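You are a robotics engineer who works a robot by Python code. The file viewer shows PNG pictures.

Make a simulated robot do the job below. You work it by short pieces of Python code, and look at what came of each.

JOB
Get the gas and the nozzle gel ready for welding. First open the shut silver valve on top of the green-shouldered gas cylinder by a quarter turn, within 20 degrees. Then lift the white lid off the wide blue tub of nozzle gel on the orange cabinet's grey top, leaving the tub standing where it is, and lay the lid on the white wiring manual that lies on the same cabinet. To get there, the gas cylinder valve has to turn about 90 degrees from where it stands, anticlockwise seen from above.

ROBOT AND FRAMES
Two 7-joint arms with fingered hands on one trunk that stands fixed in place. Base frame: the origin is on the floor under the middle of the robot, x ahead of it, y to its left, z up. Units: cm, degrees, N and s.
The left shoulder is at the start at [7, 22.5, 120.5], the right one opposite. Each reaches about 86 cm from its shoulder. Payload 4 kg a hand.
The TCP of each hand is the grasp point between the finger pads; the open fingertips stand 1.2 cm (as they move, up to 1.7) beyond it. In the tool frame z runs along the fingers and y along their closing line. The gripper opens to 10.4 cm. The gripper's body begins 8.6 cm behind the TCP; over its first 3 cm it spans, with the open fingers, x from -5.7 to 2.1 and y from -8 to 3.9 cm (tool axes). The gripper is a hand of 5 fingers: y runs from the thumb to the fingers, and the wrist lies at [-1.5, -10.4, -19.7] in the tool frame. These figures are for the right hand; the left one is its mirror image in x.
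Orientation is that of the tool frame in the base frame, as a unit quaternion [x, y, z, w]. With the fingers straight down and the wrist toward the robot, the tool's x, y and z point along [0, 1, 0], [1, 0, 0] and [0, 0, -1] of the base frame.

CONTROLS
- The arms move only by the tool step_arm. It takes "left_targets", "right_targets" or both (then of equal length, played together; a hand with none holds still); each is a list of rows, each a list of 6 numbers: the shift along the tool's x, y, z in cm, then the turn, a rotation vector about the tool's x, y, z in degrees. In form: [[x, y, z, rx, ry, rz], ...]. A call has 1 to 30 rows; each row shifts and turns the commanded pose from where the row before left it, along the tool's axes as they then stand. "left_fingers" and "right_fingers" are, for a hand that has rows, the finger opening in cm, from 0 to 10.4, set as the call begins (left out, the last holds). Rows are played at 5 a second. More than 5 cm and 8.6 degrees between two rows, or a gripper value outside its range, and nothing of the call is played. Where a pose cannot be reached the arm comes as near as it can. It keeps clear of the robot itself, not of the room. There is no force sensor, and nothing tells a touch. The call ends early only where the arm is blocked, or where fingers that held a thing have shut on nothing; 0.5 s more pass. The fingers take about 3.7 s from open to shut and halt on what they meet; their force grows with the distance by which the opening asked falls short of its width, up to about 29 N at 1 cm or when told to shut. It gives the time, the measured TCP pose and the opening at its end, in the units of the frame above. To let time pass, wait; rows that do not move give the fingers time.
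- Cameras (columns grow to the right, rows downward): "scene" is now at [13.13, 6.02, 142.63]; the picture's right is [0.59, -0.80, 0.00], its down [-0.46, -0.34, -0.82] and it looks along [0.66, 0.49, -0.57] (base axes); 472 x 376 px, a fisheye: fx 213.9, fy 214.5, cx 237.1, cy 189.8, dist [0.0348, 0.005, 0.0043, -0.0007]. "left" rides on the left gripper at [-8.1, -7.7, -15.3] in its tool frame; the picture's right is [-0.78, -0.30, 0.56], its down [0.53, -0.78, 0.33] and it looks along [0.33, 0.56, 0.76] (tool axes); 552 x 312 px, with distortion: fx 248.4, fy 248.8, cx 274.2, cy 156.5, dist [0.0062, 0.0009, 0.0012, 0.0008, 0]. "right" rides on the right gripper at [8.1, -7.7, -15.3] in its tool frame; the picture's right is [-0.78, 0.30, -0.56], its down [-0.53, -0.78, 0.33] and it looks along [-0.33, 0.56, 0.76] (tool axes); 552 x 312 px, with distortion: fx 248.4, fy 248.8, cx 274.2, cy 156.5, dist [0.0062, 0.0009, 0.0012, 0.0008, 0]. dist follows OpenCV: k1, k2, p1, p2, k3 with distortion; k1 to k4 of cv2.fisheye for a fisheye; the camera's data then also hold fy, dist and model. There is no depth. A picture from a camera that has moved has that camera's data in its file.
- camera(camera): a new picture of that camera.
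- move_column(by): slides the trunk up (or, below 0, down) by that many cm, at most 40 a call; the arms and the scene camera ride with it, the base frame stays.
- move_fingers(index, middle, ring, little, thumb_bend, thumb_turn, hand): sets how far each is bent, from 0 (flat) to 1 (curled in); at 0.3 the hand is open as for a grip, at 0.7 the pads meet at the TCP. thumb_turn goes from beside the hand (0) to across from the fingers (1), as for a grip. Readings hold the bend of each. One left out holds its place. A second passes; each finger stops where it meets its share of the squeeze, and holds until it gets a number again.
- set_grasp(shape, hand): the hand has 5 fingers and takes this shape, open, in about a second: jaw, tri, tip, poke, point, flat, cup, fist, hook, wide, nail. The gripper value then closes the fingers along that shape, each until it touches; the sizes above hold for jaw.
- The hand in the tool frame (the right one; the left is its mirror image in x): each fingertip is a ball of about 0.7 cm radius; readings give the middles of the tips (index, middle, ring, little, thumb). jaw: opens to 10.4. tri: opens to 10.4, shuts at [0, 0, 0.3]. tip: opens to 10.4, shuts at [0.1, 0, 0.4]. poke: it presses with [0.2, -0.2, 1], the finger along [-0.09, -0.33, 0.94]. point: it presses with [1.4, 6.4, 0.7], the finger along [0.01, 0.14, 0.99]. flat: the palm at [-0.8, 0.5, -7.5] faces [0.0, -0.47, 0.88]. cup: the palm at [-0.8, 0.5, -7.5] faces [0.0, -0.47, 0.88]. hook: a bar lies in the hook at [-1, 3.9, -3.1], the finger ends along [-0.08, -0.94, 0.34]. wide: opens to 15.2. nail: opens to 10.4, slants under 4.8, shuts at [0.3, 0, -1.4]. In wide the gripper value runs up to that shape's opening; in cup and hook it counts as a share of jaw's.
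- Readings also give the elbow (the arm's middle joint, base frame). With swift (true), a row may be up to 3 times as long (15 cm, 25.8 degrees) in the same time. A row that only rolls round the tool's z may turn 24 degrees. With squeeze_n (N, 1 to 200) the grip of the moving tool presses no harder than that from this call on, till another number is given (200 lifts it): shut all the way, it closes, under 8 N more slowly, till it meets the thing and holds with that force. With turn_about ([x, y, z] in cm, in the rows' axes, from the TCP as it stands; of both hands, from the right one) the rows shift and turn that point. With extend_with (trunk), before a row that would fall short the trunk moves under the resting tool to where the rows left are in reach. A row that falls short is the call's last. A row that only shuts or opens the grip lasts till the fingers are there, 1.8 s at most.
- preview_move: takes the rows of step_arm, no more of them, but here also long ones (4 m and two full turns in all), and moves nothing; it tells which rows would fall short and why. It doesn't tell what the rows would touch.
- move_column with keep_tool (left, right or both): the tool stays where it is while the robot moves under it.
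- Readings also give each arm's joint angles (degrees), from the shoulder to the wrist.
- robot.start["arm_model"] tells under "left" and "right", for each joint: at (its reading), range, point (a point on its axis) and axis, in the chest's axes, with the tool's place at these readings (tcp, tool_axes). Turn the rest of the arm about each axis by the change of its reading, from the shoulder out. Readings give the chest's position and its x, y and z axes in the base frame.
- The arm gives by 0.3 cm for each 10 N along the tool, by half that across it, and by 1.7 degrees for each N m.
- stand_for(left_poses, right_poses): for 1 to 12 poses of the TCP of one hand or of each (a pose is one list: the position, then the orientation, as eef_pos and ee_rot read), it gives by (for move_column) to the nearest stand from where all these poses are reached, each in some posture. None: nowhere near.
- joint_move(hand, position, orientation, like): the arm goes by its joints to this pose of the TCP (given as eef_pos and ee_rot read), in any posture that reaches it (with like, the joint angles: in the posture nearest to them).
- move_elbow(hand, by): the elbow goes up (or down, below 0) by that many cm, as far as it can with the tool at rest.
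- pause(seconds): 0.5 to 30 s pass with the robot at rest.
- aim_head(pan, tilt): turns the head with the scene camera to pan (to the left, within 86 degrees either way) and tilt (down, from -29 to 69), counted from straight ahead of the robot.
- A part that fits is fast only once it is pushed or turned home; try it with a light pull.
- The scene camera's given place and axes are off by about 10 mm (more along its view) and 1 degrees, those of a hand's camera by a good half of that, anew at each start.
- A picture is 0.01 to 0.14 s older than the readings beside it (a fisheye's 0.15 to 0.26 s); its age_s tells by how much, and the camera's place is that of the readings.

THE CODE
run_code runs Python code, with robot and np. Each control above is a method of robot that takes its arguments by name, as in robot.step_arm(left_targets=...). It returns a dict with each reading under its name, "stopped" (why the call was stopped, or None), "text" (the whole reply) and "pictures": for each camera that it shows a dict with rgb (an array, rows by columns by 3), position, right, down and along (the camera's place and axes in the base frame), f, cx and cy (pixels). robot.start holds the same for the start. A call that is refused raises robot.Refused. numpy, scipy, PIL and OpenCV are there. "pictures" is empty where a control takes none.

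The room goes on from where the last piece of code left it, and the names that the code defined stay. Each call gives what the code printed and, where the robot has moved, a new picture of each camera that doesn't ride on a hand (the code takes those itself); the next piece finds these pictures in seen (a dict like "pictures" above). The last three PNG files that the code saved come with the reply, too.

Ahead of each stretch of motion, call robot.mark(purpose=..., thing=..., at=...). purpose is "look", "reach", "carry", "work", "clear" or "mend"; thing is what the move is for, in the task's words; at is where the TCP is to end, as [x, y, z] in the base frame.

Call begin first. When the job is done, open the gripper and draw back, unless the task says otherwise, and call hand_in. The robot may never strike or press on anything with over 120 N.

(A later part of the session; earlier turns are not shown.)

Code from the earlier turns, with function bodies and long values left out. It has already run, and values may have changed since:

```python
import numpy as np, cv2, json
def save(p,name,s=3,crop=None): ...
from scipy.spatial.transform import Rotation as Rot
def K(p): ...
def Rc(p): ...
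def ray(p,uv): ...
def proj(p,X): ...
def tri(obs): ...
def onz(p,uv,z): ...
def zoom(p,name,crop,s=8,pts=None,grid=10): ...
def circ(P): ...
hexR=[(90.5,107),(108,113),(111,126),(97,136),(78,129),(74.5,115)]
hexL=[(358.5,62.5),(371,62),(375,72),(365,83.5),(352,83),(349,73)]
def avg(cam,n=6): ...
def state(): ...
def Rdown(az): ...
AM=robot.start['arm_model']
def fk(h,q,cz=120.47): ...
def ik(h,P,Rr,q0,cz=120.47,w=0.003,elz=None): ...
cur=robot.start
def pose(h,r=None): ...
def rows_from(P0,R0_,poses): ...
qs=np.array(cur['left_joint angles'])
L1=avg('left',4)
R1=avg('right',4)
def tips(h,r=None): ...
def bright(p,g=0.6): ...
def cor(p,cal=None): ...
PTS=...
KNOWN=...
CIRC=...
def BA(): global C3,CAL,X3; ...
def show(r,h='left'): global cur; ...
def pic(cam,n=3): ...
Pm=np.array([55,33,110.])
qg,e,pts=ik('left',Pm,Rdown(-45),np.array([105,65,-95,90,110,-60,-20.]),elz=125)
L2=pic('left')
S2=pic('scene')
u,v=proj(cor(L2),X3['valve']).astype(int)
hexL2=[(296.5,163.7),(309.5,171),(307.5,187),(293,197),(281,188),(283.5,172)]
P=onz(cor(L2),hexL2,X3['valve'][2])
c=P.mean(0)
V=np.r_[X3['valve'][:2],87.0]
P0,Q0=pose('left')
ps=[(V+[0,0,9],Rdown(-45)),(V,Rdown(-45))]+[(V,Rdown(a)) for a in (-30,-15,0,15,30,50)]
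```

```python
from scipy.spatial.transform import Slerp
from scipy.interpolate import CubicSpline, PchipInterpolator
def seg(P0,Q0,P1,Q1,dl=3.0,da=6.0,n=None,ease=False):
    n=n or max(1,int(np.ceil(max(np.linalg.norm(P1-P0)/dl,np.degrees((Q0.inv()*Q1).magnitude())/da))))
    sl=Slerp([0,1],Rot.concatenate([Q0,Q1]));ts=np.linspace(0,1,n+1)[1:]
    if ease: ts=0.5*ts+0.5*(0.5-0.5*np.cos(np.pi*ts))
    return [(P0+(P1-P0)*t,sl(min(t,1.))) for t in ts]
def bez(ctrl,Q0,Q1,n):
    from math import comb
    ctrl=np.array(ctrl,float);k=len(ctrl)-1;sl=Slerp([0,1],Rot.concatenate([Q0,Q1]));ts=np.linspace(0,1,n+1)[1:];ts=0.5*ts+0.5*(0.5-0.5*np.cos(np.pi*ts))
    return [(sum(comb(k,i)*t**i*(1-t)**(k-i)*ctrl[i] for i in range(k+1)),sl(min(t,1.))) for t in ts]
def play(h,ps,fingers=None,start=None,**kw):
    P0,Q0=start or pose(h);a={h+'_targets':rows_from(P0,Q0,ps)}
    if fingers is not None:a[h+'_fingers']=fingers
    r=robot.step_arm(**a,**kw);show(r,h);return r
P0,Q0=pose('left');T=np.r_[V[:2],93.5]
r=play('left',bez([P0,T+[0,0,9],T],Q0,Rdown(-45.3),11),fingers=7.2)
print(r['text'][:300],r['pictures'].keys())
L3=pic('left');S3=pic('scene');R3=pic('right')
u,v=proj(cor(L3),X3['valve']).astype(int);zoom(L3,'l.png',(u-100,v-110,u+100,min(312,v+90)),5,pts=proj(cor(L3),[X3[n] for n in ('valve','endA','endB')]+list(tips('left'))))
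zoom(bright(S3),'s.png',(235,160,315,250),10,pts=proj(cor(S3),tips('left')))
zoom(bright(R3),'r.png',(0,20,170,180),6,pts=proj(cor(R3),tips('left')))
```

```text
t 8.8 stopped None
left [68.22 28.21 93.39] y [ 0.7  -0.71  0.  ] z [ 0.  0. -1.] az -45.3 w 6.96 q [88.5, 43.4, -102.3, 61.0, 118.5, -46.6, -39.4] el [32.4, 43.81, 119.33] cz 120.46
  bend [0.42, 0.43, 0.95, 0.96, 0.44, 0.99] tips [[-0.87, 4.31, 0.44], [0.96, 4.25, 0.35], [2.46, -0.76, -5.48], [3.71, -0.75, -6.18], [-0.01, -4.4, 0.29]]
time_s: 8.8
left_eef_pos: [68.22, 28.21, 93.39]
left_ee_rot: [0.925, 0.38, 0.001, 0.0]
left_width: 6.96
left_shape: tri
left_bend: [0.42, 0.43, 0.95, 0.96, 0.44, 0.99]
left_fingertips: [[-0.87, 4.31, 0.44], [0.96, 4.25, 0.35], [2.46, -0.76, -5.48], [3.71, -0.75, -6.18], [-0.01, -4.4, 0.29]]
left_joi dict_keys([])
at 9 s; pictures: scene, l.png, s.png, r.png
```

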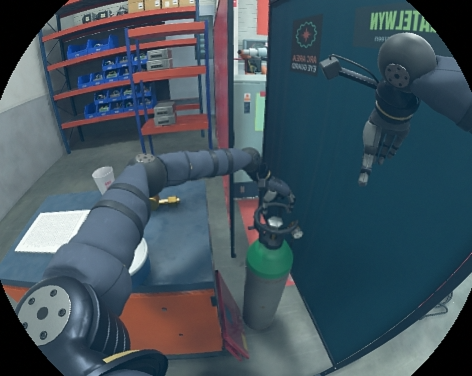

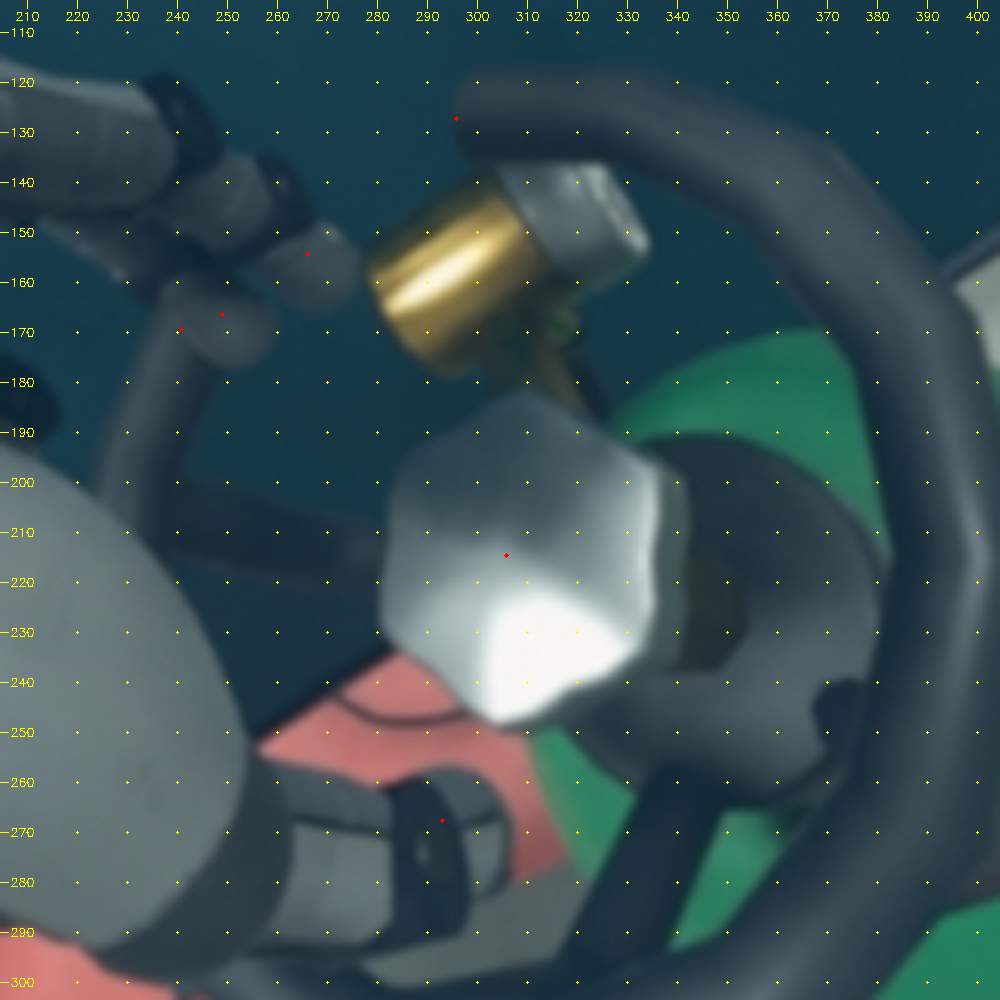

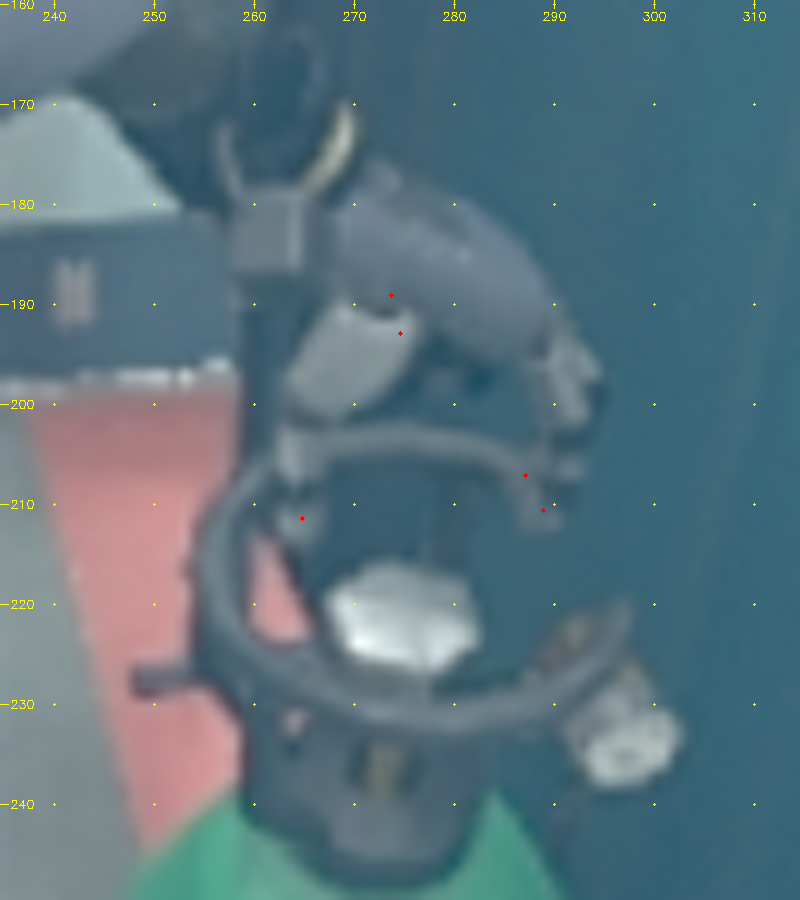

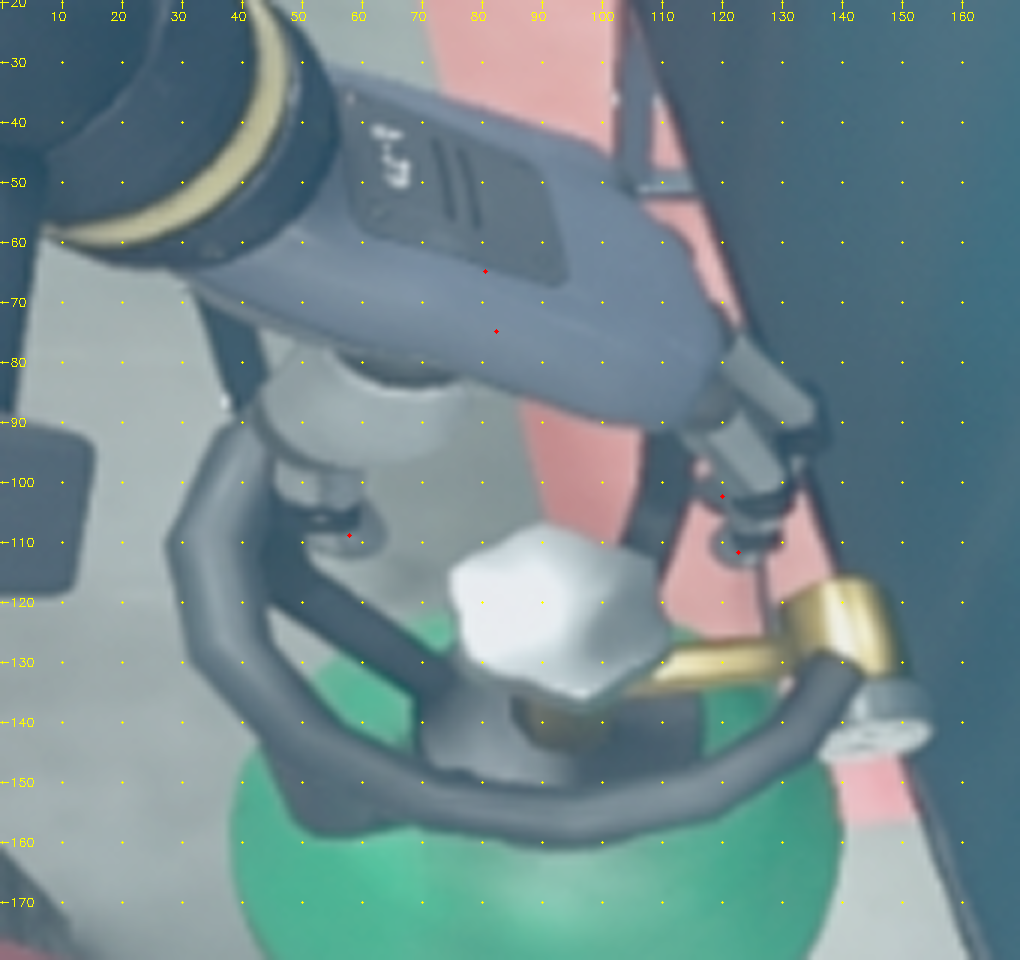

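```python
hexL3=[(310.5,181),(337,197),(334.5,232.5),(304,249.5),(280,230),(284,197)]
for n in ('valve',):PTS.pop(n)
# corners by angle: -75,-135,165,105,45,-15
idxL=[1,2,3,4,5,0];idxR=[2,3,4,5,0,1]
for i in range(6): PTS['h%d'%i]=[(L3,hexL3[i]),(L2,hexL2[i]),(L1,hexL[idxL[i]]),(R1,hexR[idxR[i]])]
PTS['endB'].append((L3,(297,127)))
CIRC['ring'][1].append((L3,[(300,127),(328,127),(362,142),(385,172),(393,216),(385,258),(362,292),(231,205),(238,182)]))
T3=tips('left')
KNOWN+= [(L3,(267,156),T3[0],2),(L3,(250,168),T3[1],2),(L3,(294,269),T3[4],3),(S3,(264.3,211.3),T3[4],1),(S3,(288.6,210.6),T3[0],1),(R3,(58,107.5),T3[4],1.5),(R3,(123,110.5),T3[0],1.5),(S2,(223.7,184.3),tips('left',S2['r'])[4],1),(S2,(267.5,183),tips('left',S2['r'])[0],1)]
BA()
H=np.array([X3['h%d'%i] for i in range(6)]);c=H.mean(0);print(c,np.linalg.norm(H-c,axis=1),np.degrees(np.arctan2(*(H-c)[:,1::-1].T)))
for dz in (0,.5,1,1.5): print(dz,proj(cor(L3),H[1]-[0,0,dz]),proj(cor(L3),H[2]-[0,0,dz]))
zoom(S3,'s.png',(0,185,120,295),8)
```

```text
{'s': array([ 0.01,  0.03,  1.3 ,  0.86, -0.81, -0.21]), 'l': array([-0.1 , -0.15,  0.79,  0.06, -0.41, -0.37]), 'r': array([-0.01, -0.28, -0.01, -0.21,  0.24,  0.37])} rms 0.54 max 1.79
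endA [75.51 25.91 90.2 ] [0.32 0.12 0.4 ]
endB [70.68 20.73 90.22] [0.23 0.11 0.32]
regtip [48.85 56.08 97.21] [0.54 0.6  0.91]
regnut [47.4  58.44 96.48] [0.54 0.68 0.98]
regtip2 [35.38 69.73 96.71] [0.31 1.13 1.17]
h0 [68.84 25.05 88.1 ] [0.24 0.09 0.41]
h1 [66.08 25.74 87.77] [0.2  0.09 0.4 ]
h2 [65.46 28.61 87.64] [0.2  0.09 0.43]
h3 [67.67 30.86 87.5 ] [0.22 0.11 0.41]
h4 [70.51 30.1  87.71] [0.28 0.11 0.43]
h5 [71.07 27.14 87.99] [0.28 0.09 0.42]
ring [68.38 27.84 89.93  7.56] [0.15 0.08 0.24 0.05]
lid [ 20.62  47.65 101.58   7.81] [0.14 0.31 0.52 0.11]
[68.27 27.92 87.79] [2.94 3.09 2.9  3.02 3.12 2.91] [ -78.76 -135.21  166.16  101.57   44.33  -15.6 ]
0 [336.78 197.22] [334.27 232.78]
0.5 [338.85 198.39] [336.46 233.34]
1 [340.85 199.52] [338.58 233.89]
1.5 [342.79 200.61] [340.63 234.42]
at 9 s; pictures: s.png
```

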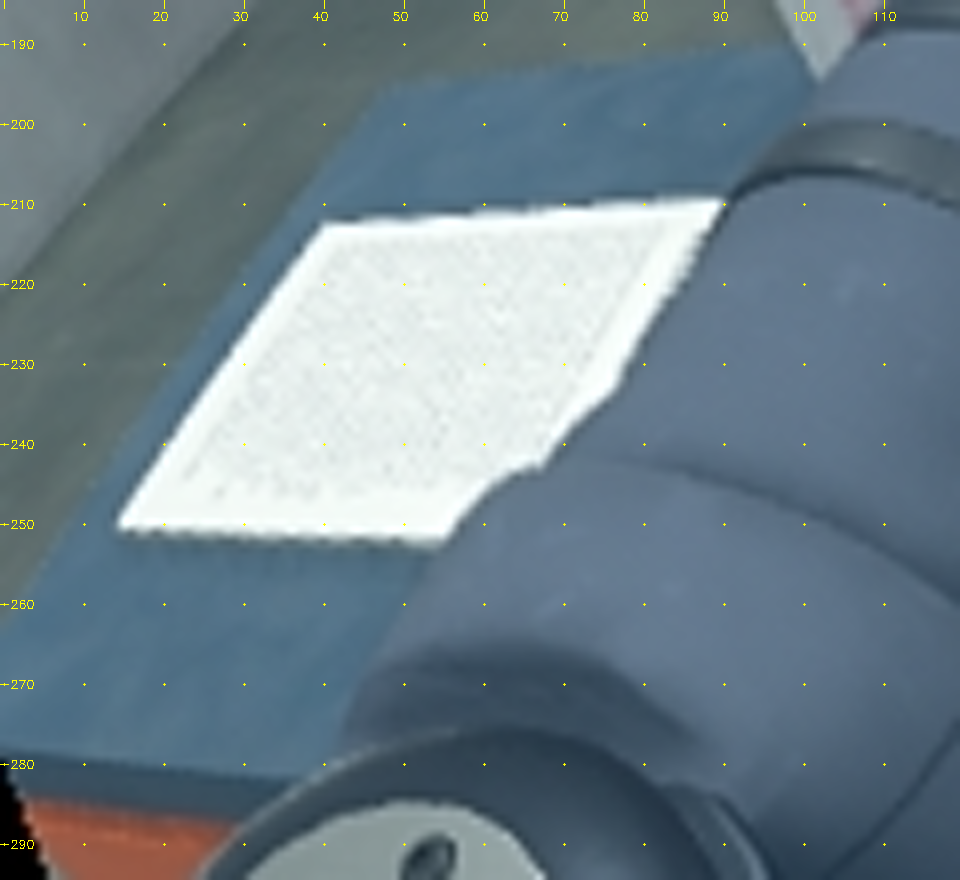

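```python
CMD={'left':(np.array([68.26,28.19,93.45]),Rdown(-45.25)),'right':pose('right')}
def go(h,ps,fingers=None,**kw):
    r=play(h,ps,fingers,start=CMD[h],**kw)
    CMD[h]=ps[-1] if r['stopped'] is None else pose(h)
    return r
V=np.array([68.3,27.9,87.25])
go('left',seg(*CMD['left'],V,Rdown(-45.3),n=4,ease=True))
L4=pic('left',2);zoom(L4,'l0.png',(180,90,380,290),4,pts=proj(cor(L4),list(H)+list(tips('left'))))
r=go('left',[CMD['left']],fingers=0)
L5=pic('left');S5=pic('scene');R5=pic('right')
zoom(L5,'l.png',(180,90,380,290),5,pts=proj(cor(L5),list(H)+list(tips('left'))))
zoom(bright(R5),'r.png',(0,40,170,205),6,pts=proj(cor(R5),tips('left')))
```

```text
t 10.1 stopped None
left [68.58 27.92 87.22] y [ 0.7  -0.71  0.  ] z [ 0.  0. -1.] az -45.3 w 6.96 q [80.6, 40.5, -99.4, 55.7, 118.8, -42.9, -44.2] el [33.01, 42.34, 116.04] cz 120.46
  bend [0.42, 0.43, 0.95, 0.96, 0.44, 0.99] tips [[-0.87, 4.31, 0.44], [0.96, 4.25, 0.35], [2.46, -0.76, -5.48], [3.71, -0.75, -6.18], [-0.01, -4.4, 0.29]]
t 12.2 stopped None
left [68.25 28.27 86.73] y [ 0.7  -0.71 -0.01] z [-0.01  0.01 -1.  ] az -45.2 w 3.64 q [80.4, 40.4, -99.7, 55.5, 118.6, -43.1, -44.2] el [32.98, 42.24, 115.94] cz 120.32
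  bend [0.57, 0.65, 0.98, 0.99, 0.55, 1.0] tips [[-0.8, 2.53, 0.32], [0.82, 1.63, 0.1], [2.43, -0.68, -6.02], [3.64, -0.8, -6.61], [0.03, -2.78, 0.18]]
at 12 s; pictures: scene, l0.png, l.png, r.png
```

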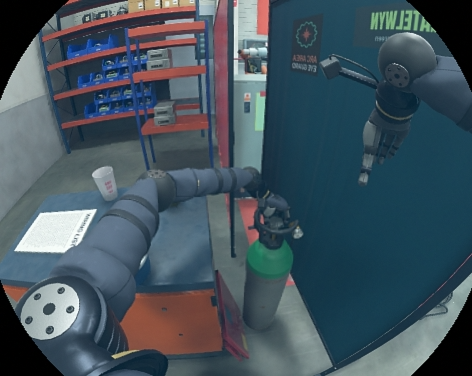

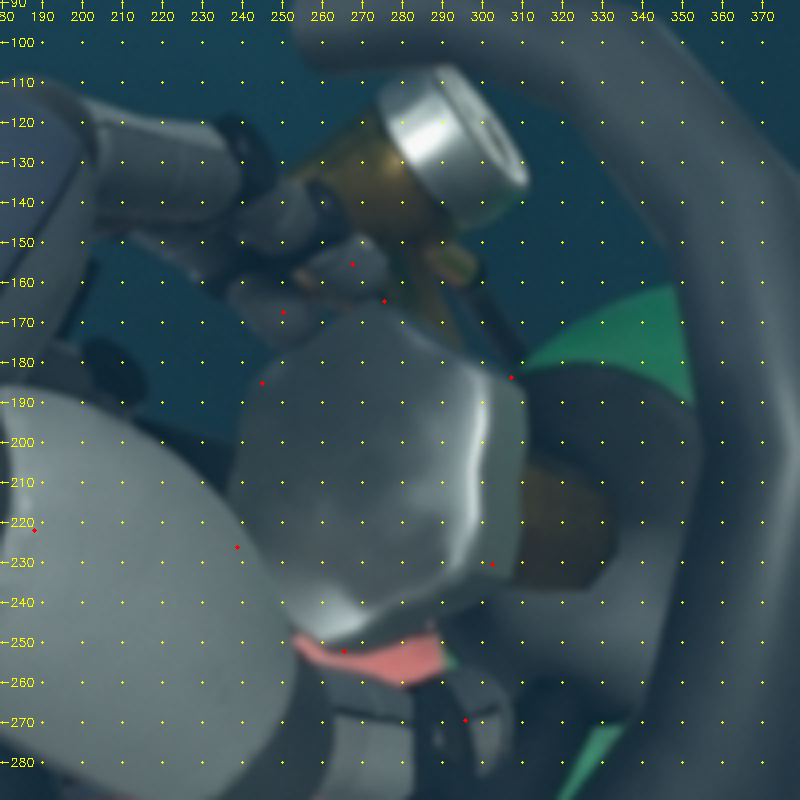

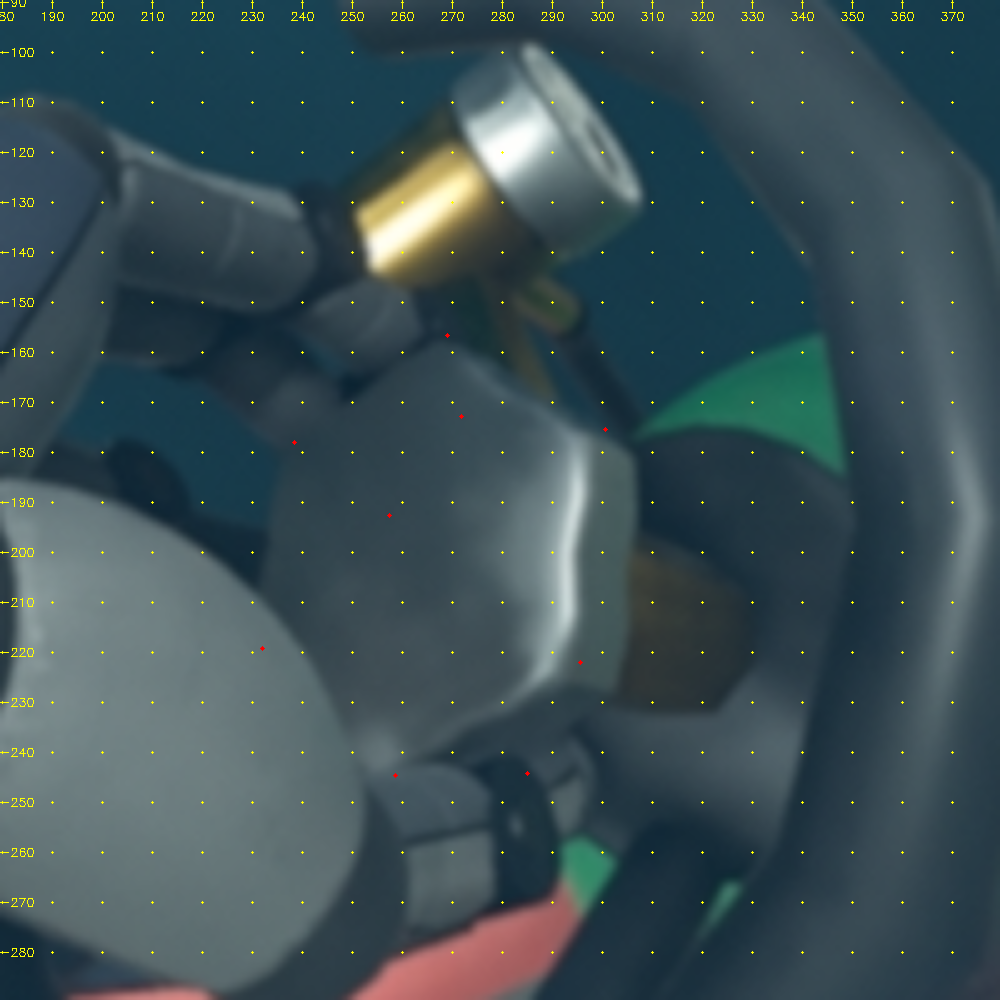

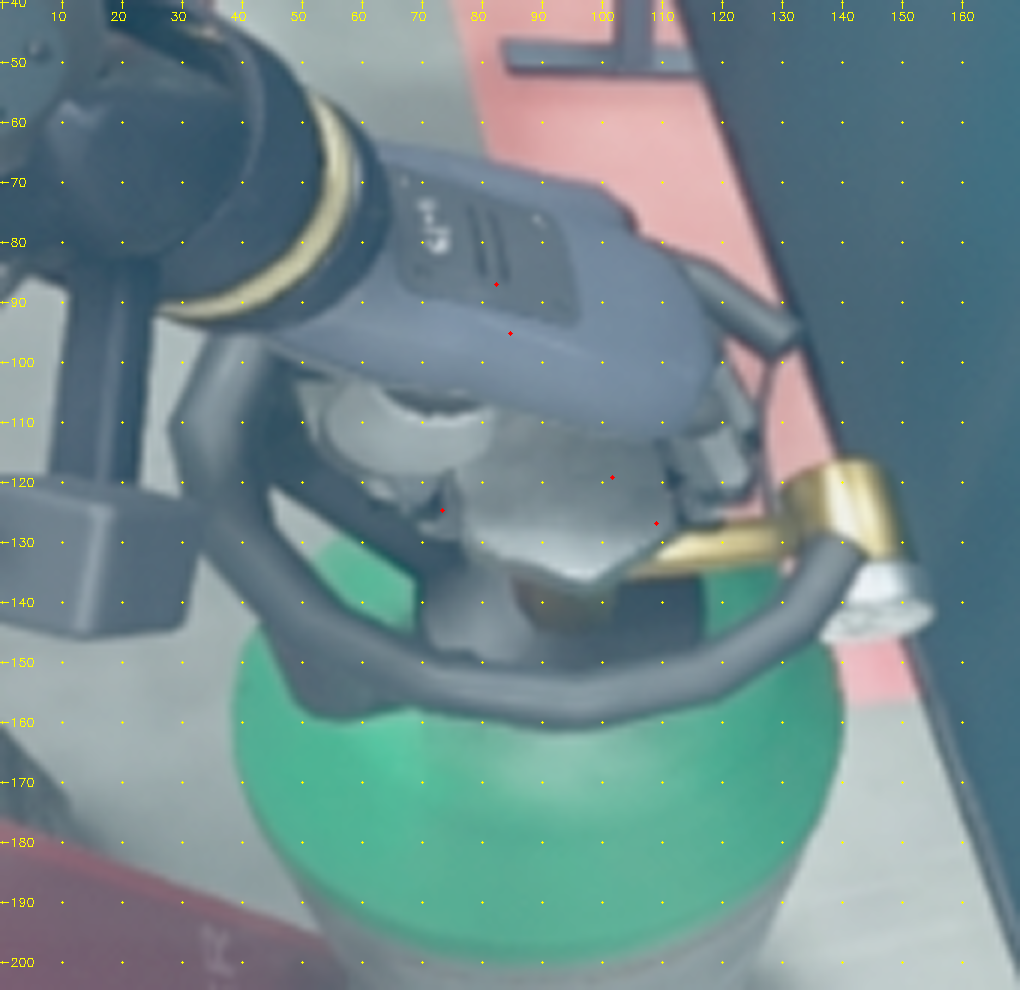

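```python
V2=np.array([68.2,28.0,87.1])
robot.mark(purpose='work',thing='silver valve on the gas cylinder',at=V2.tolist())
r=go('left',seg(*CMD['left'],V2,Rdown(-0.3),n=8,ease=True))
L6=pic('left',2);R6=pic('right',2)
def hexpts(a,c=np.array([68.2,27.95,88.1]),r=3.0): return [c+r*np.array([np.cos(t),np.sin(t),0]) for t in np.radians(44.5+a+60*np.arange(6))]
zoom(bright(L6),'l.png',(180,90,380,290),5,pts=proj(cor(L6),hexpts(45)))
zoom(bright(R6),'r.png',(0,40,170,205),6,pts=proj(cor(R6),hexpts(45)))
```

```text
t 14.2 stopped None
left [67.96 28.34 86.48] y [ 1.   -0.01 -0.01] z [-0.01  0.   -1.  ] az -0.5 w 3.21 q [92.7, 40.3, -121.6, 75.1, 67.6, -34.3, 54.1] el [33.35, 42.54, 120.9] cz 120.59
  bend [0.58, 0.66, 1.0, 1.0, 0.57, 1.0] tips [[-0.93, 2.37, 0.28], [1.02, 1.5, 0.22], [2.52, -0.44, -6.49], [3.67, -0.52, -7.12], [0.03, -2.78, 0.18]]
at 14 s; pictures: scene, l.png, r.png
```

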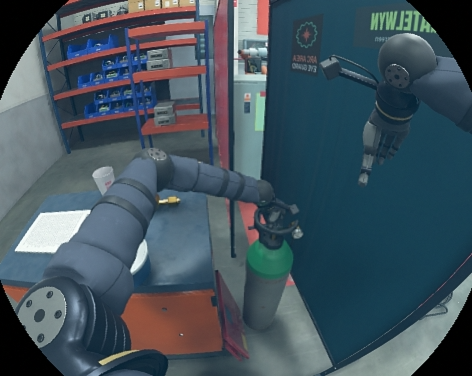

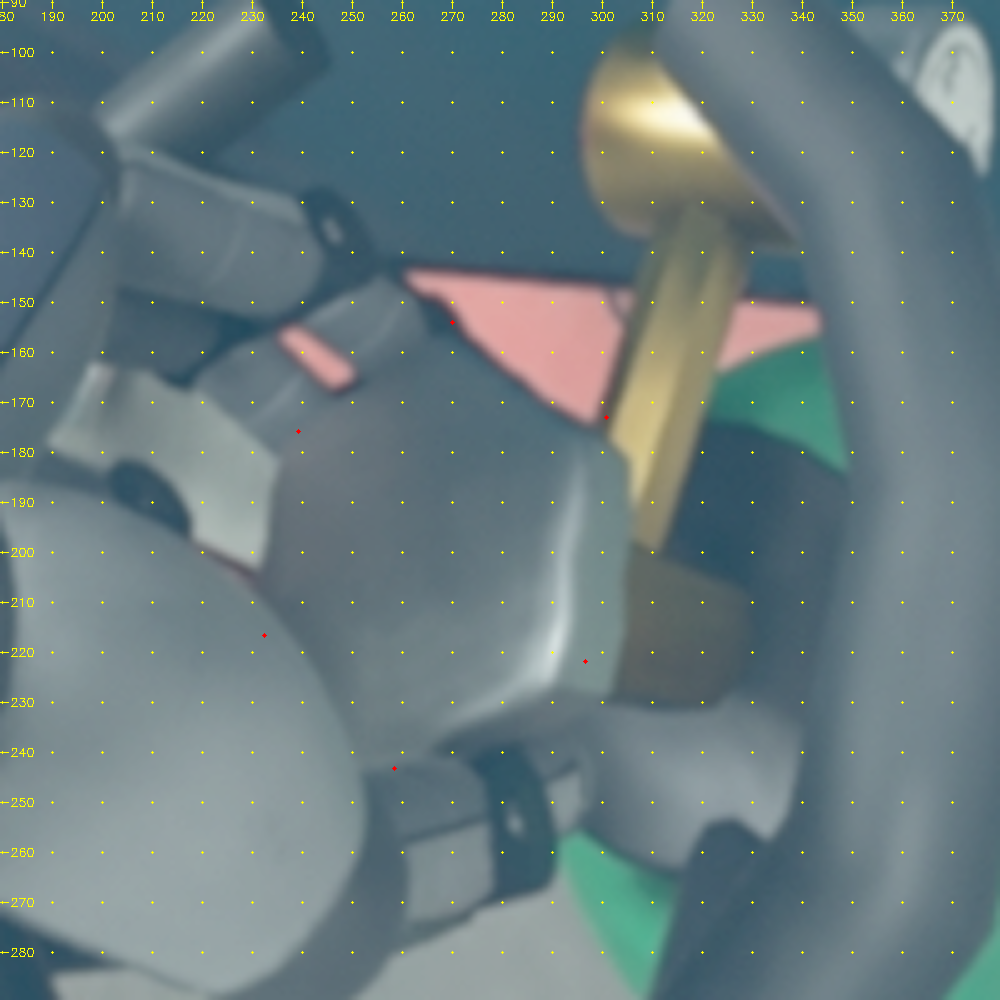

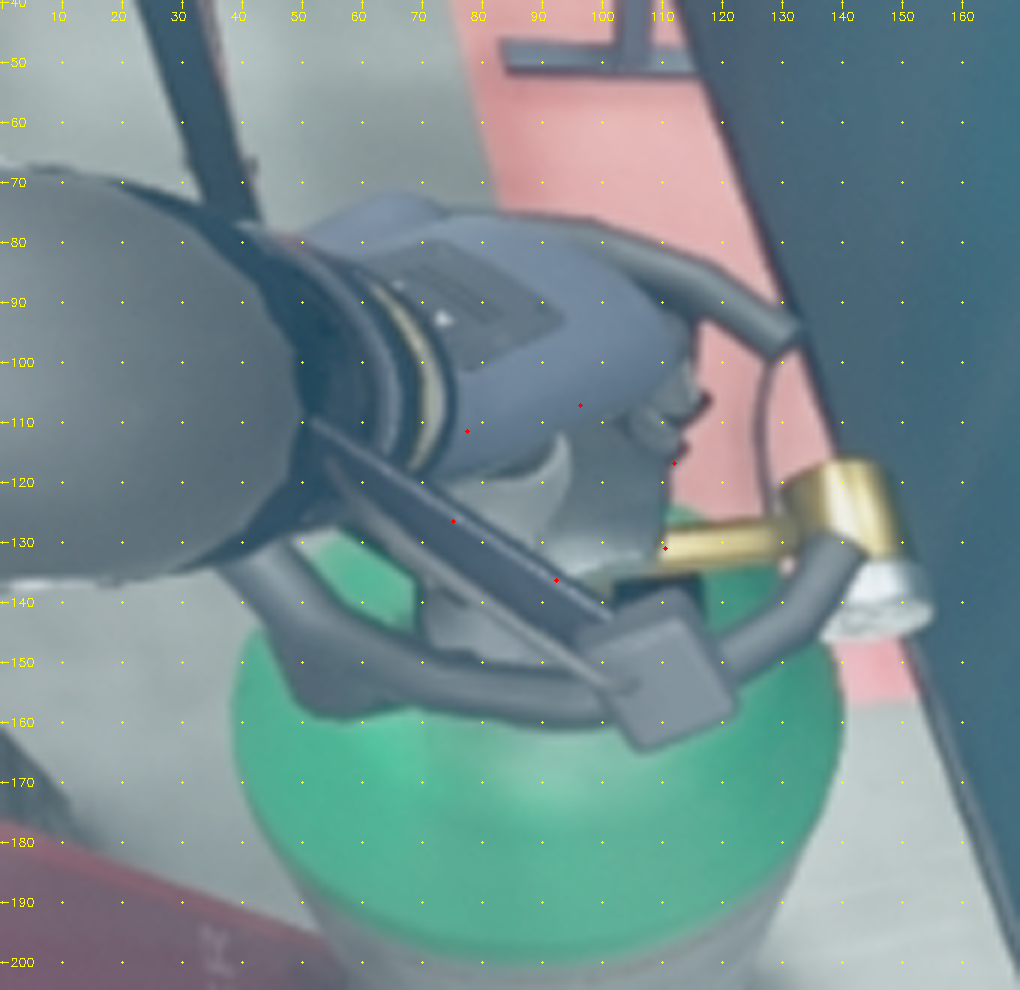

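```python
r=go('left',seg(*CMD['left'],V2,Rdown(45.7),n=8,ease=True))
L7=pic('left',2);R7=pic('right',2)
zoom(bright(L7),'l.png',(180,90,380,290),5,pts=proj(cor(L7),hexpts(90)))
zoom(bright(R7),'r.png',(0,40,170,205),6,pts=proj(cor(R7),hexpts(90)))
```

```text
t 16.5 stopped None
left [67.73 28.32 86.56] y [ 0.7   0.71 -0.01] z [-0.01 -0.   -1.  ] az 45.3 w 3.13 q [90.7, 30.0, -119.0, 70.8, 60.2, -65.4, 101.4] el [36.68, 37.49, 120.2] cz 120.49
  bend [0.59, 0.65, 1.0, 1.0, 0.58, 1.0] tips [[-0.93, 2.19, 0.29], [0.89, 1.46, 0.21], [2.52, -0.44, -6.49], [3.67, -0.52, -7.12], [0.12, -2.88, 0.15]]
at 16 s; pictures: scene, l.png, r.png
```

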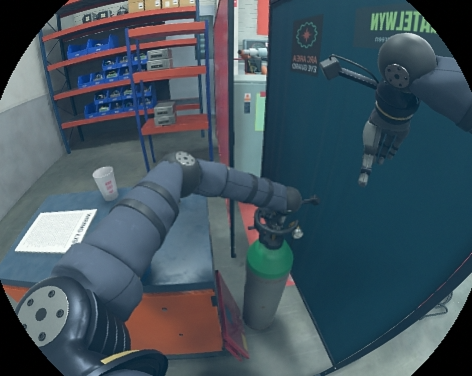

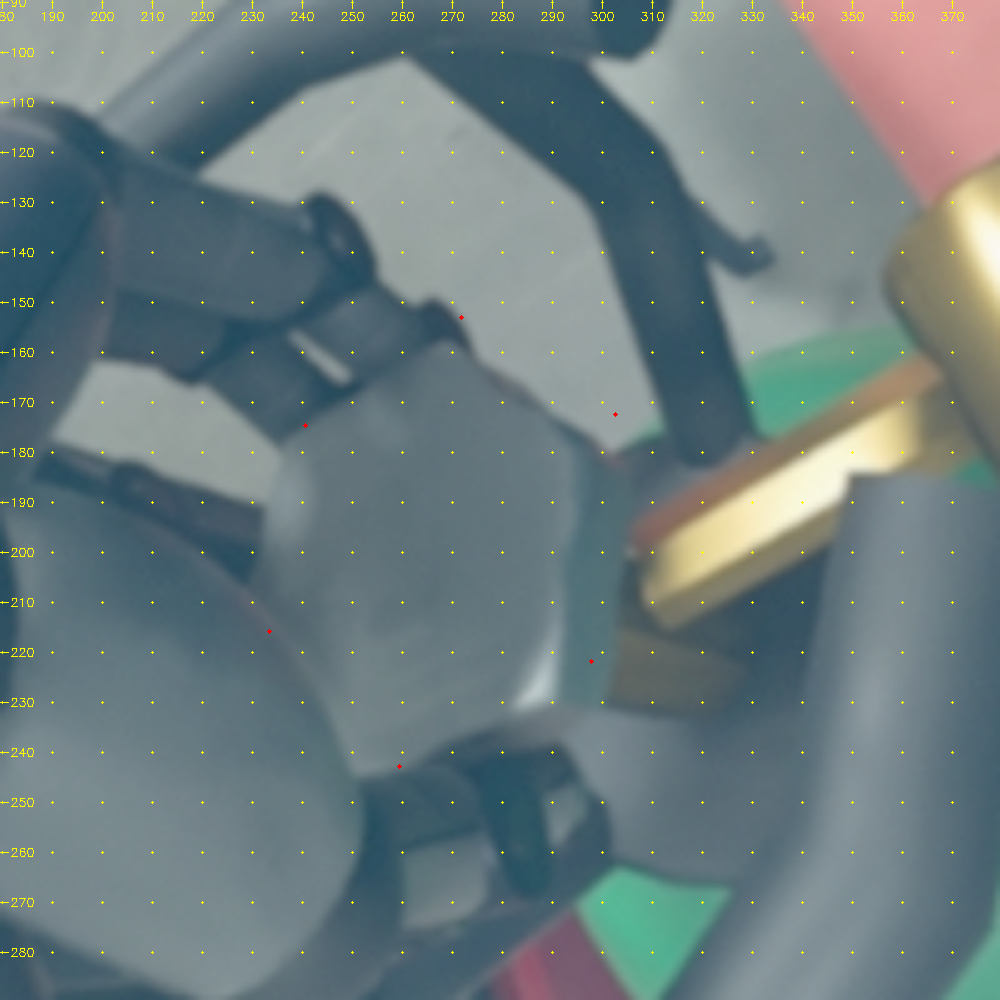

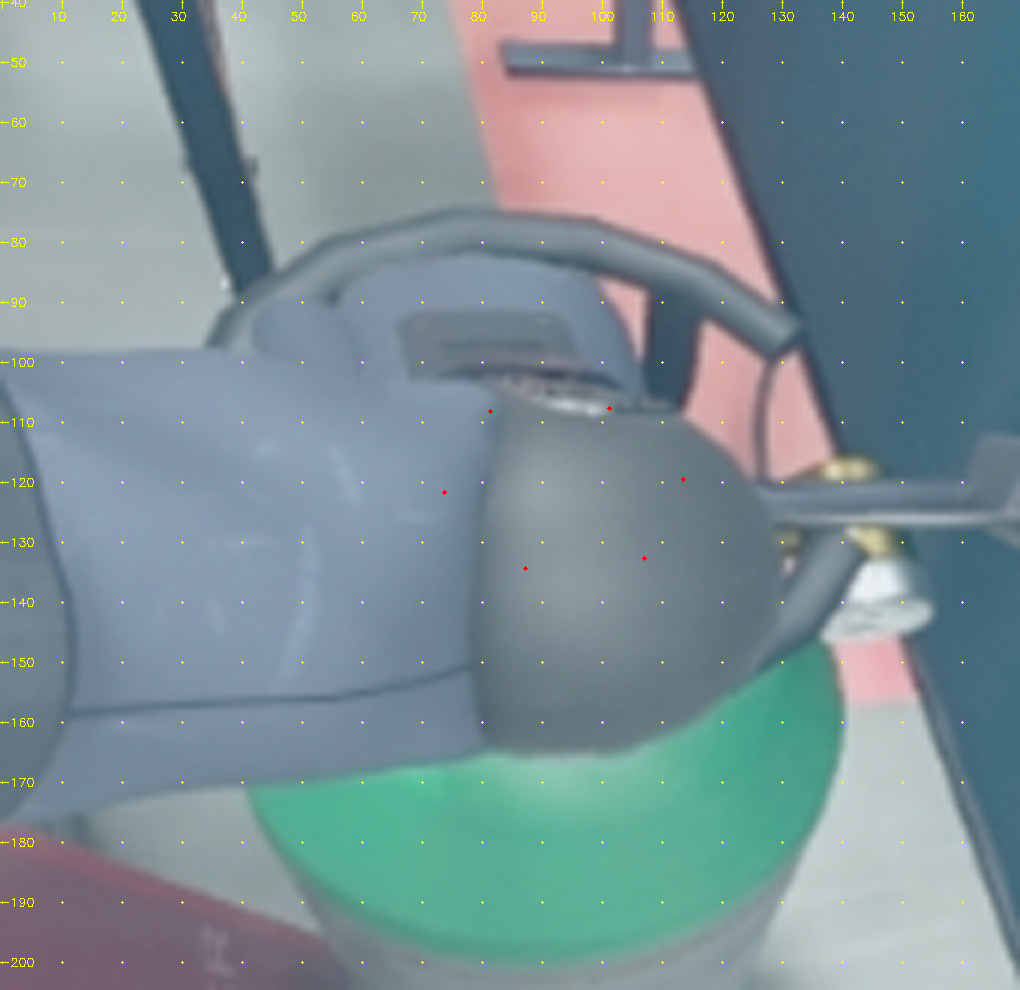

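```python
MAN=onz(cor(S3),[(96.5,208.7),(75.5,252.5),(14,250.5),(39.5,212.3)],94.8);print(MAN,MAN.mean(0),np.linalg.norm(MAN-np.roll(MAN,1,0),axis=1))
print('cab',onz(cor(S3),[(213,281),(205,180),(47,196),(150,284.5),(0,278)],94.3))
print('cup',onz(cor(S3),(111,196),94.3))
LC=np.array([20.6,47.6,101.]);MC=np.r_[MAN.mean(0)[:2],95.]
def simulate(ps,q,cz,elz=None,pr=4):
    for i,(P,R) in enumerate(ps):
        q,e,pts=ik('left',P,R,q,cz,elz=elz)
        if i%pr==pr-1 or i==len(ps)-1: print('   ',P,q.round(0),round(e,2),pts[3])
    return q
for cz in (120.5,132):
  for az in (-20,10,45):
    print(cz,az)
    a=V2+[0,0,12];b=LC+[0,0,14]
    ps=seg(a,Rdown(45),b,Rdown(az),n=8)+seg(b,Rdown(az),LC,Rdown(az),n=4)+seg(LC+[0,0,6],Rdown(az),MC+[0,0,10],Rdown(80),n=7)+[(MC,Rdown(80))]
    simulate(ps,np.array(cur['left_joint angles']),cz)
```

```text
[[ 26.27  81.04  94.8 ]
 [ 10.95  66.08  94.8 ]
 [-10.1   88.04  94.8 ]
 [  5.08 103.22  94.8 ]] [ 8.05 84.59 94.8 ] [30.67 21.42 30.42 21.46]
cab [[ 33.16  27.5   94.3 ]
 [ 66.26  60.19  94.3 ]
 [ 11.23 115.28  94.3 ]
 [ 21.95  39.19  94.3 ]
 [-18.23  79.4   94.3 ]]
cup [34.61 84.42 94.3 ]
120.5 -20
    [ 44.4   37.8  107.05] [ 124.   89. -111.  129.   69.  -77.   54.] 0.0 [  9.53  55.51 121.35]
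    [ 20.6  47.6 115. ] [ 138.  124.  -77.  124.  110. -112.  -11.] 0.0 [ -4.8   50.89 108.22]
    [ 20.6  47.6 101. ] [126. 145. -95. 131.  98. -90. -31.] 0.01 [-13.81  43.12 105.1 ]
    [ 13.43  68.74 105.86] [119. 141. -80. 107.  76. -86.  -3.] 0.0 [-14.39  45.02 109.07]
    [ 8.05 84.59 95.  ] [123. 133. -97.  78.  50. -68.  25.] 0.0 [-10.51  48.13 109.  ]
120.5 10
    [ 44.4   37.8  107.05] [ 124.   84. -113.  130.   65.  -86.   73.] 0.0 [ 11.77  55.18 122.86]
    [ 20.6  47.6 115. ] [ 126.  128.  -68.  134.  100. -106.   15.] 0.0 [ -8.61  49.75 110.02]
    [ 20.6  47.6 101. ] [ 98. 145. -90. 141.  86. -63.   6.] 1.48 [-18.62  43.12 116.75]
    [ 13.43  68.74 105.86] [114. 142. -81. 111.  71. -83.  13.] 0.0 [-15.62  44.58 110.66]
    [ 8.05 84.59 95.  ] [119. 132. -97.  78.  52. -66.  27.] 0.0 [-11.14  48.25 110.32]
120.5 45
    [ 44.4   37.8  107.05] [ 125.   77. -114.  130.   65.  -96.   93.] 0.0 [ 14.97  54.32 125.  ]
    [ 20.6  47.6 115. ] [ 116.  124.  -62.  142.   87. -113.   52.] 0.5 [ -8.51  51.   113.92]
    [ 20.6  47.6 101. ] [101. 142. -91. 142.  68. -76.  45.] 4.3 [-17.12  44.64 115.65]
    [ 13.43  68.74 105.86] [103. 142. -81. 115.  66. -79.  35.] 0.0 [-17.28  44.42 115.41]
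    [ 8.05 84.59 95.  ] [109. 132. -99.  78.  58. -60.  31.] 0.0 [-12.2   48.57 113.59]
132 -20
    [ 44.4   37.8  107.05] [ 111.   89. -122.  130.   50.  -61.   65.] 0.0 [  9.46  55.52 131.81]
    [ 20.6  47.6 115. ] [113. 142. -88. 131. 105. -82. -30.] 0.0 [-15.96  44.31 122.36]
    [ 20.6  47.6 101. ] [ 103.  144. -115.  127.   96.  -54.  -44.] 0.0 [-17.95  43.2  125.31]
    [ 13.43  68.74 105.86] [  68.  141. -103.  106.  103.  -24.   -4.] 0.0 [-15.69  45.05 140.54]
    [ 8.05 84.59 95.  ] [  60.  112. -122.   70.   83.  -11.   62.] 0.0 [ -2.92  53.78 136.48]
132 10
    [ 44.4   37.8  107.05] [ 110.   84. -123.  131.   46.  -72.   84.] 0.0 [ 12.25  55.19 132.82]
    [ 20.6  47.6 115. ] [130. 145. -90. 141.  84. -94.   3.] 0.65 [-12.87  43.12 115.41]
    [ 20.6  47.6 101. ] [  77.  140. -115.  137.   57.  -24.   21.] 0.0 [-16.48  45.35 136.75]
    [ 13.43  68.74 105.86] [  67.  141. -102.  111.   76.  -26.   33.] 0.0 [-15.61  44.97 140.96]
    [ 8.05 84.59 95.  ] [  83.  119. -125.   70.   74.  -23.   53.] 0.0 [ -7.38  52.32 132.68]
132 45
    [ 44.4   37.8  107.05] [ 110.   76. -123.  130.   48.  -84.  104.] 0.0 [ 16.17  54.24 134.22]
    [ 20.6  47.6 115. ] [104. 140. -84. 142.  73. -82.  45.] 4.1 [-16.27  45.4  126.5 ]
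    [ 20.6  47.6 101. ] [ 103.  145. -125.  142.   33.  -59.   57.] 2.0 [-18.16  42.83 124.99]
    [ 13.43  68.74 105.86] [  78.  141. -101.  115.   58.  -43.   56.] 0.0 [-17.12  44.72 136.54]
    [ 8.05 84.59 95.  ] [  95.  123. -124.   70.   68.  -30.   48.] 0.0 [ -9.32  51.21 129.59]
at 16 s; pictures: none, as the robot has not moved
```

```python
rg=np.array(AM['left']['range'])
def best(P,R,cz):
    out=[]
    for elz in np.arange(cz-24,cz+12,6):
        q,e,pts=ik('left',P,R,np.array([100,120,-110,120,70,-50,10.]),cz,elz=elz)
        if e<0.1: out.append((np.minimum(q-rg[:,0],rg[:,1]-q).min().round(0),q.round(0),pts[3]))
    return max(out,key=lambda t:t[0]) if out else None
for cz in (128,134,140):
    for az in (-45,-20,10,35):
        print(cz,az,best(LC+[0,0,13],Rdown(az),cz),'\n        ',best(LC-[0,0,1],Rdown(az),cz))
    for az in (30,55,80):print('  man',az,best(MC-[0,0,1],Rdown(az),cz))
```

```text
128 -45 (np.float64(14.0), array([ 125.,  133.,  -89.,  122.,  115., -101.,  -45.]), array([-10.19,  48.24, 116.25])) 
         (np.float64(15.0), array([  75.,  132., -102.,  121.,  127.,  -50.,  -79.]), array([-12.89,  48.54, 132.77]))
128 -20 (np.float64(9.0), array([ 138.,  138.,  -89.,  130.,  101., -105.,  -22.]), array([ -8.63,  46.07, 110.8 ])) 
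         (np.float64(8.0), array([  76.,  139., -105.,  129.,  114.,  -36.,  -50.]), array([-15.92,  45.85, 133.07]))
128 10 (np.float64(4.0), array([ 135.,  142.,  -85.,  140.,   87., -101.,    5.]), array([-10.71,  44.53, 110.78])) 
         (np.float64(4.0), array([  76.,  143., -108.,  139.,   68.,  -28.,   14.]), array([-17.52,  44.02, 133.64]))
128 35 None 
         None
  man 30 (np.float64(24.0), array([ 112.,  123., -115.,   46.,  117.,  -53.,  -58.]), array([ -8.07,  51.1 , 120.84]))
  man 55 (np.float64(25.0), array([  78.,  120., -122.,   64.,  139.,  -21.,  -28.]), array([ -7.85,  52.02, 130.18]))
  man 80 (np.float64(29.0), array([  67.,  118., -117.,   72.,   82.,  -19.,   54.]), array([ -6.16,  52.53, 132.69]))
134 -45 (np.float64(11.0), array([ 91., 136., -91., 123., 122., -72., -64.]), array([-15.4 ,  46.88, 133.5 ])) 
         (np.float64(22.0), array([  74.,  125., -112.,  116.,  130.,  -40.,  -87.]), array([-10.13,  50.54, 138.13]))
134 -20 (np.float64(3.0), array([104., 144., -93., 131., 106., -70., -35.]), array([-17.84,  43.53, 127.94])) 
         (np.float64(15.0), array([  75.,  132., -116.,  124.,  114.,  -24.,  -56.]), array([-13.12,  48.42, 138.46]))
134 10 None 
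         (np.float64(10.0), array([  75.,  135., -121.,  134.,   41.,  -20.,   36.]), array([-14.58,  47.18, 138.64]))
134 35 None 
         (np.float64(3.0), array([  89.,  139., -128.,  141.,   22.,  -44.,   66.]), array([-16.72,  45.58, 133.09]))
  man 30 (np.float64(22.0), array([ 134.,  125., -118.,   36.,  102.,  -57.,  -64.]), array([ -4.83,  50.71, 121.33]))
  man 55 (np.float64(17.0), array([ 110.,  125., -130.,   56.,  107.,  -29.,  -20.]), array([ -9.05,  50.59, 126.96]))
  man 80 (np.float64(18.0), array([ 107.,  124., -129.,   66.,   63.,  -32.,   44.]), array([ -9.27,  50.64, 127.69]))
140 -45 (np.float64(14.0), array([ 76., 133., -98., 121., 127., -54., -76.]), array([-13.57,  47.99, 144.88])) 
         (np.float64(23.0), array([  74.,  117., -124.,  110.,  138.,  -32.,  -99.]), array([ -6.47,  52.64, 142.6 ]))
140 -20 (np.float64(7.0), array([  77.,  140., -101.,  129.,  115.,  -40.,  -49.]), array([-16.6 ,  45.14, 145.15])) 
         (np.float64(18.0), array([  78.,  124., -129.,  118.,  122.,  -15.,  -67.]), array([ -9.88,  50.89, 142.38]))
140 10 (np.float64(2.0), array([  78.,  145., -103.,  140.,   74.,  -32.,   10.]), array([-18.42,  43.08, 145.14])) 
         (np.float64(13.0), array([  80.,  127., -134.,  127.,    9.,  -17.,   64.]), array([-11.6 ,  49.83, 141.85]))
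140 35 None 
         (np.float64(10.0), array([  73.,  118., -134.,  134.,  -10.,  -42.,  108.]), array([ -7.16,  52.29, 142.96]))
  man 30 None
  man 55 (np.float64(14.0), array([ 143.,  133., -120.,   45.,   75.,  -42.,  -30.]), array([ -5.27,  47.7 , 122.39]))
  man 80 (np.float64(12.0), array([ 139.,  135., -125.,   56.,   46.,  -41.,   24.]), array([ -6.59,  46.97, 122.34]))
at 16 s; pictures: none, as the robot has not moved
```

```python
robot.mark(purpose='clear',thing='silver valve on the gas cylinder',at=[68.2,28.0,99.1])
r=go('left',[CMD['left']],fingers=7.8)
L8=pic('left',2)
zoom(bright(L8),'l.png',(180,90,380,310),4,pts=proj(cor(L8),hexpts(90)+list(tips('left'))))
print(tips('left'))
```

```text
t 18.2 stopped None
left [68.   27.65 87.21] y [0.7  0.72 0.01] z [ 0.01  0.01 -1.  ] az 45.7 w 7.75 q [91.0, 29.3, -118.9, 71.1, 59.4, -66.2, 102.9] el [36.73, 37.08, 120.21] cz 120.54
  bend [0.4, 0.38, 0.96, 0.97, 0.41, 0.98] tips [[-0.88, 4.59, 0.39], [0.79, 4.92, 0.44], [2.54, -0.65, -5.73], [3.62, -0.84, -6.32], [0.01, -4.82, 0.3]]
[[71.84 30.32 86.87]
 [70.88 31.73 86.83]
 [65.67 28.92 92.93]
 [64.76 29.53 93.51]
 [64.63 24.21 86.85]]
at 18 s; pictures: scene, l.png
```

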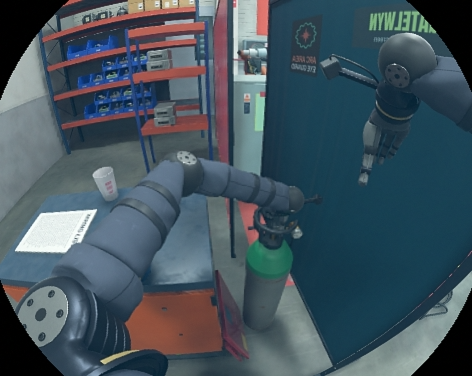

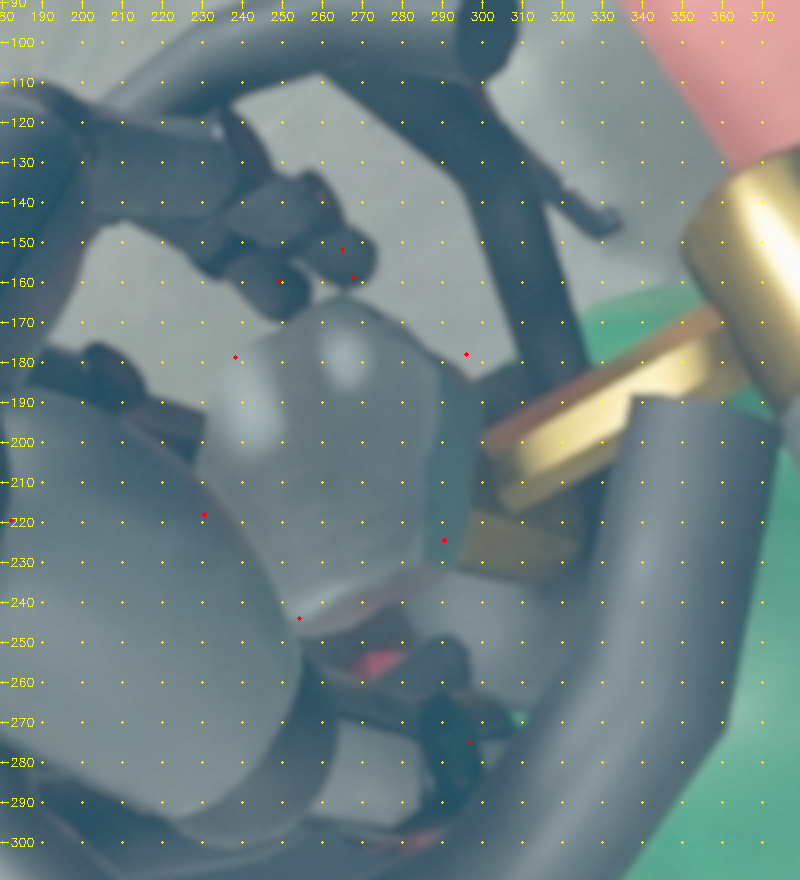

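```python
show(robot.move_column(by=12))
CMD['left']=(CMD['left'][0]+[0,0,12],CMD['left'][1]);CMD['right']=pose('right')
L9=pic('left');S9=pic('scene')
robot.mark(purpose='look',thing='white lid of the nozzle gel tub',at=CMD['left'][0].tolist())
show(robot.aim_head(pan=75,tilt=42))
S10=pic('scene',4)
zoom(bright(L9),'l.png',(220,120,420,312),5,pts=proj(cor(L9),hexpts(90)))
save(S10,'s.png',3);print(S10['position'])
```

```text
t 20.2 stopped None
left [68.25 28.13 98.99] y [0.7  0.71 0.  ] z [-0.  0. -1.] az 45.6 w 7.63 q [91.4, 29.3, -119.5, 70.2, 60.6, -65.5, 101.7] el [36.48, 36.89, 132.16] cz 132.43
  bend [0.4, 0.4, 0.95, 0.96, 0.41, 0.98] tips [[-0.88, 4.59, 0.39], [0.86, 4.53, 0.43], [2.54, -0.66, -5.47], [3.55, -0.81, -6.25], [0.01, -4.82, 0.3]]
t 21.6 stopped None
left [68.22 28.14 99.03] y [0.7  0.71 0.  ] z [-0.  0. -1.] az 45.6 w 7.63 q [91.4, 29.3, -119.5, 70.2, 60.5, -65.5, 101.7] el [36.59, 36.99, 131.96] cz 132.43
  bend [0.4, 0.4, 0.95, 0.96, 0.41, 0.98] tips [[-0.88, 4.59, 0.39], [0.86, 4.53, 0.43], [2.54, -0.66, -5.47], [3.55, -0.81, -6.25], [0.01, -4.82, 0.3]]
[  7.51   9.17 153.33]
at 22 s; pictures: scene, l.png, s.png
```

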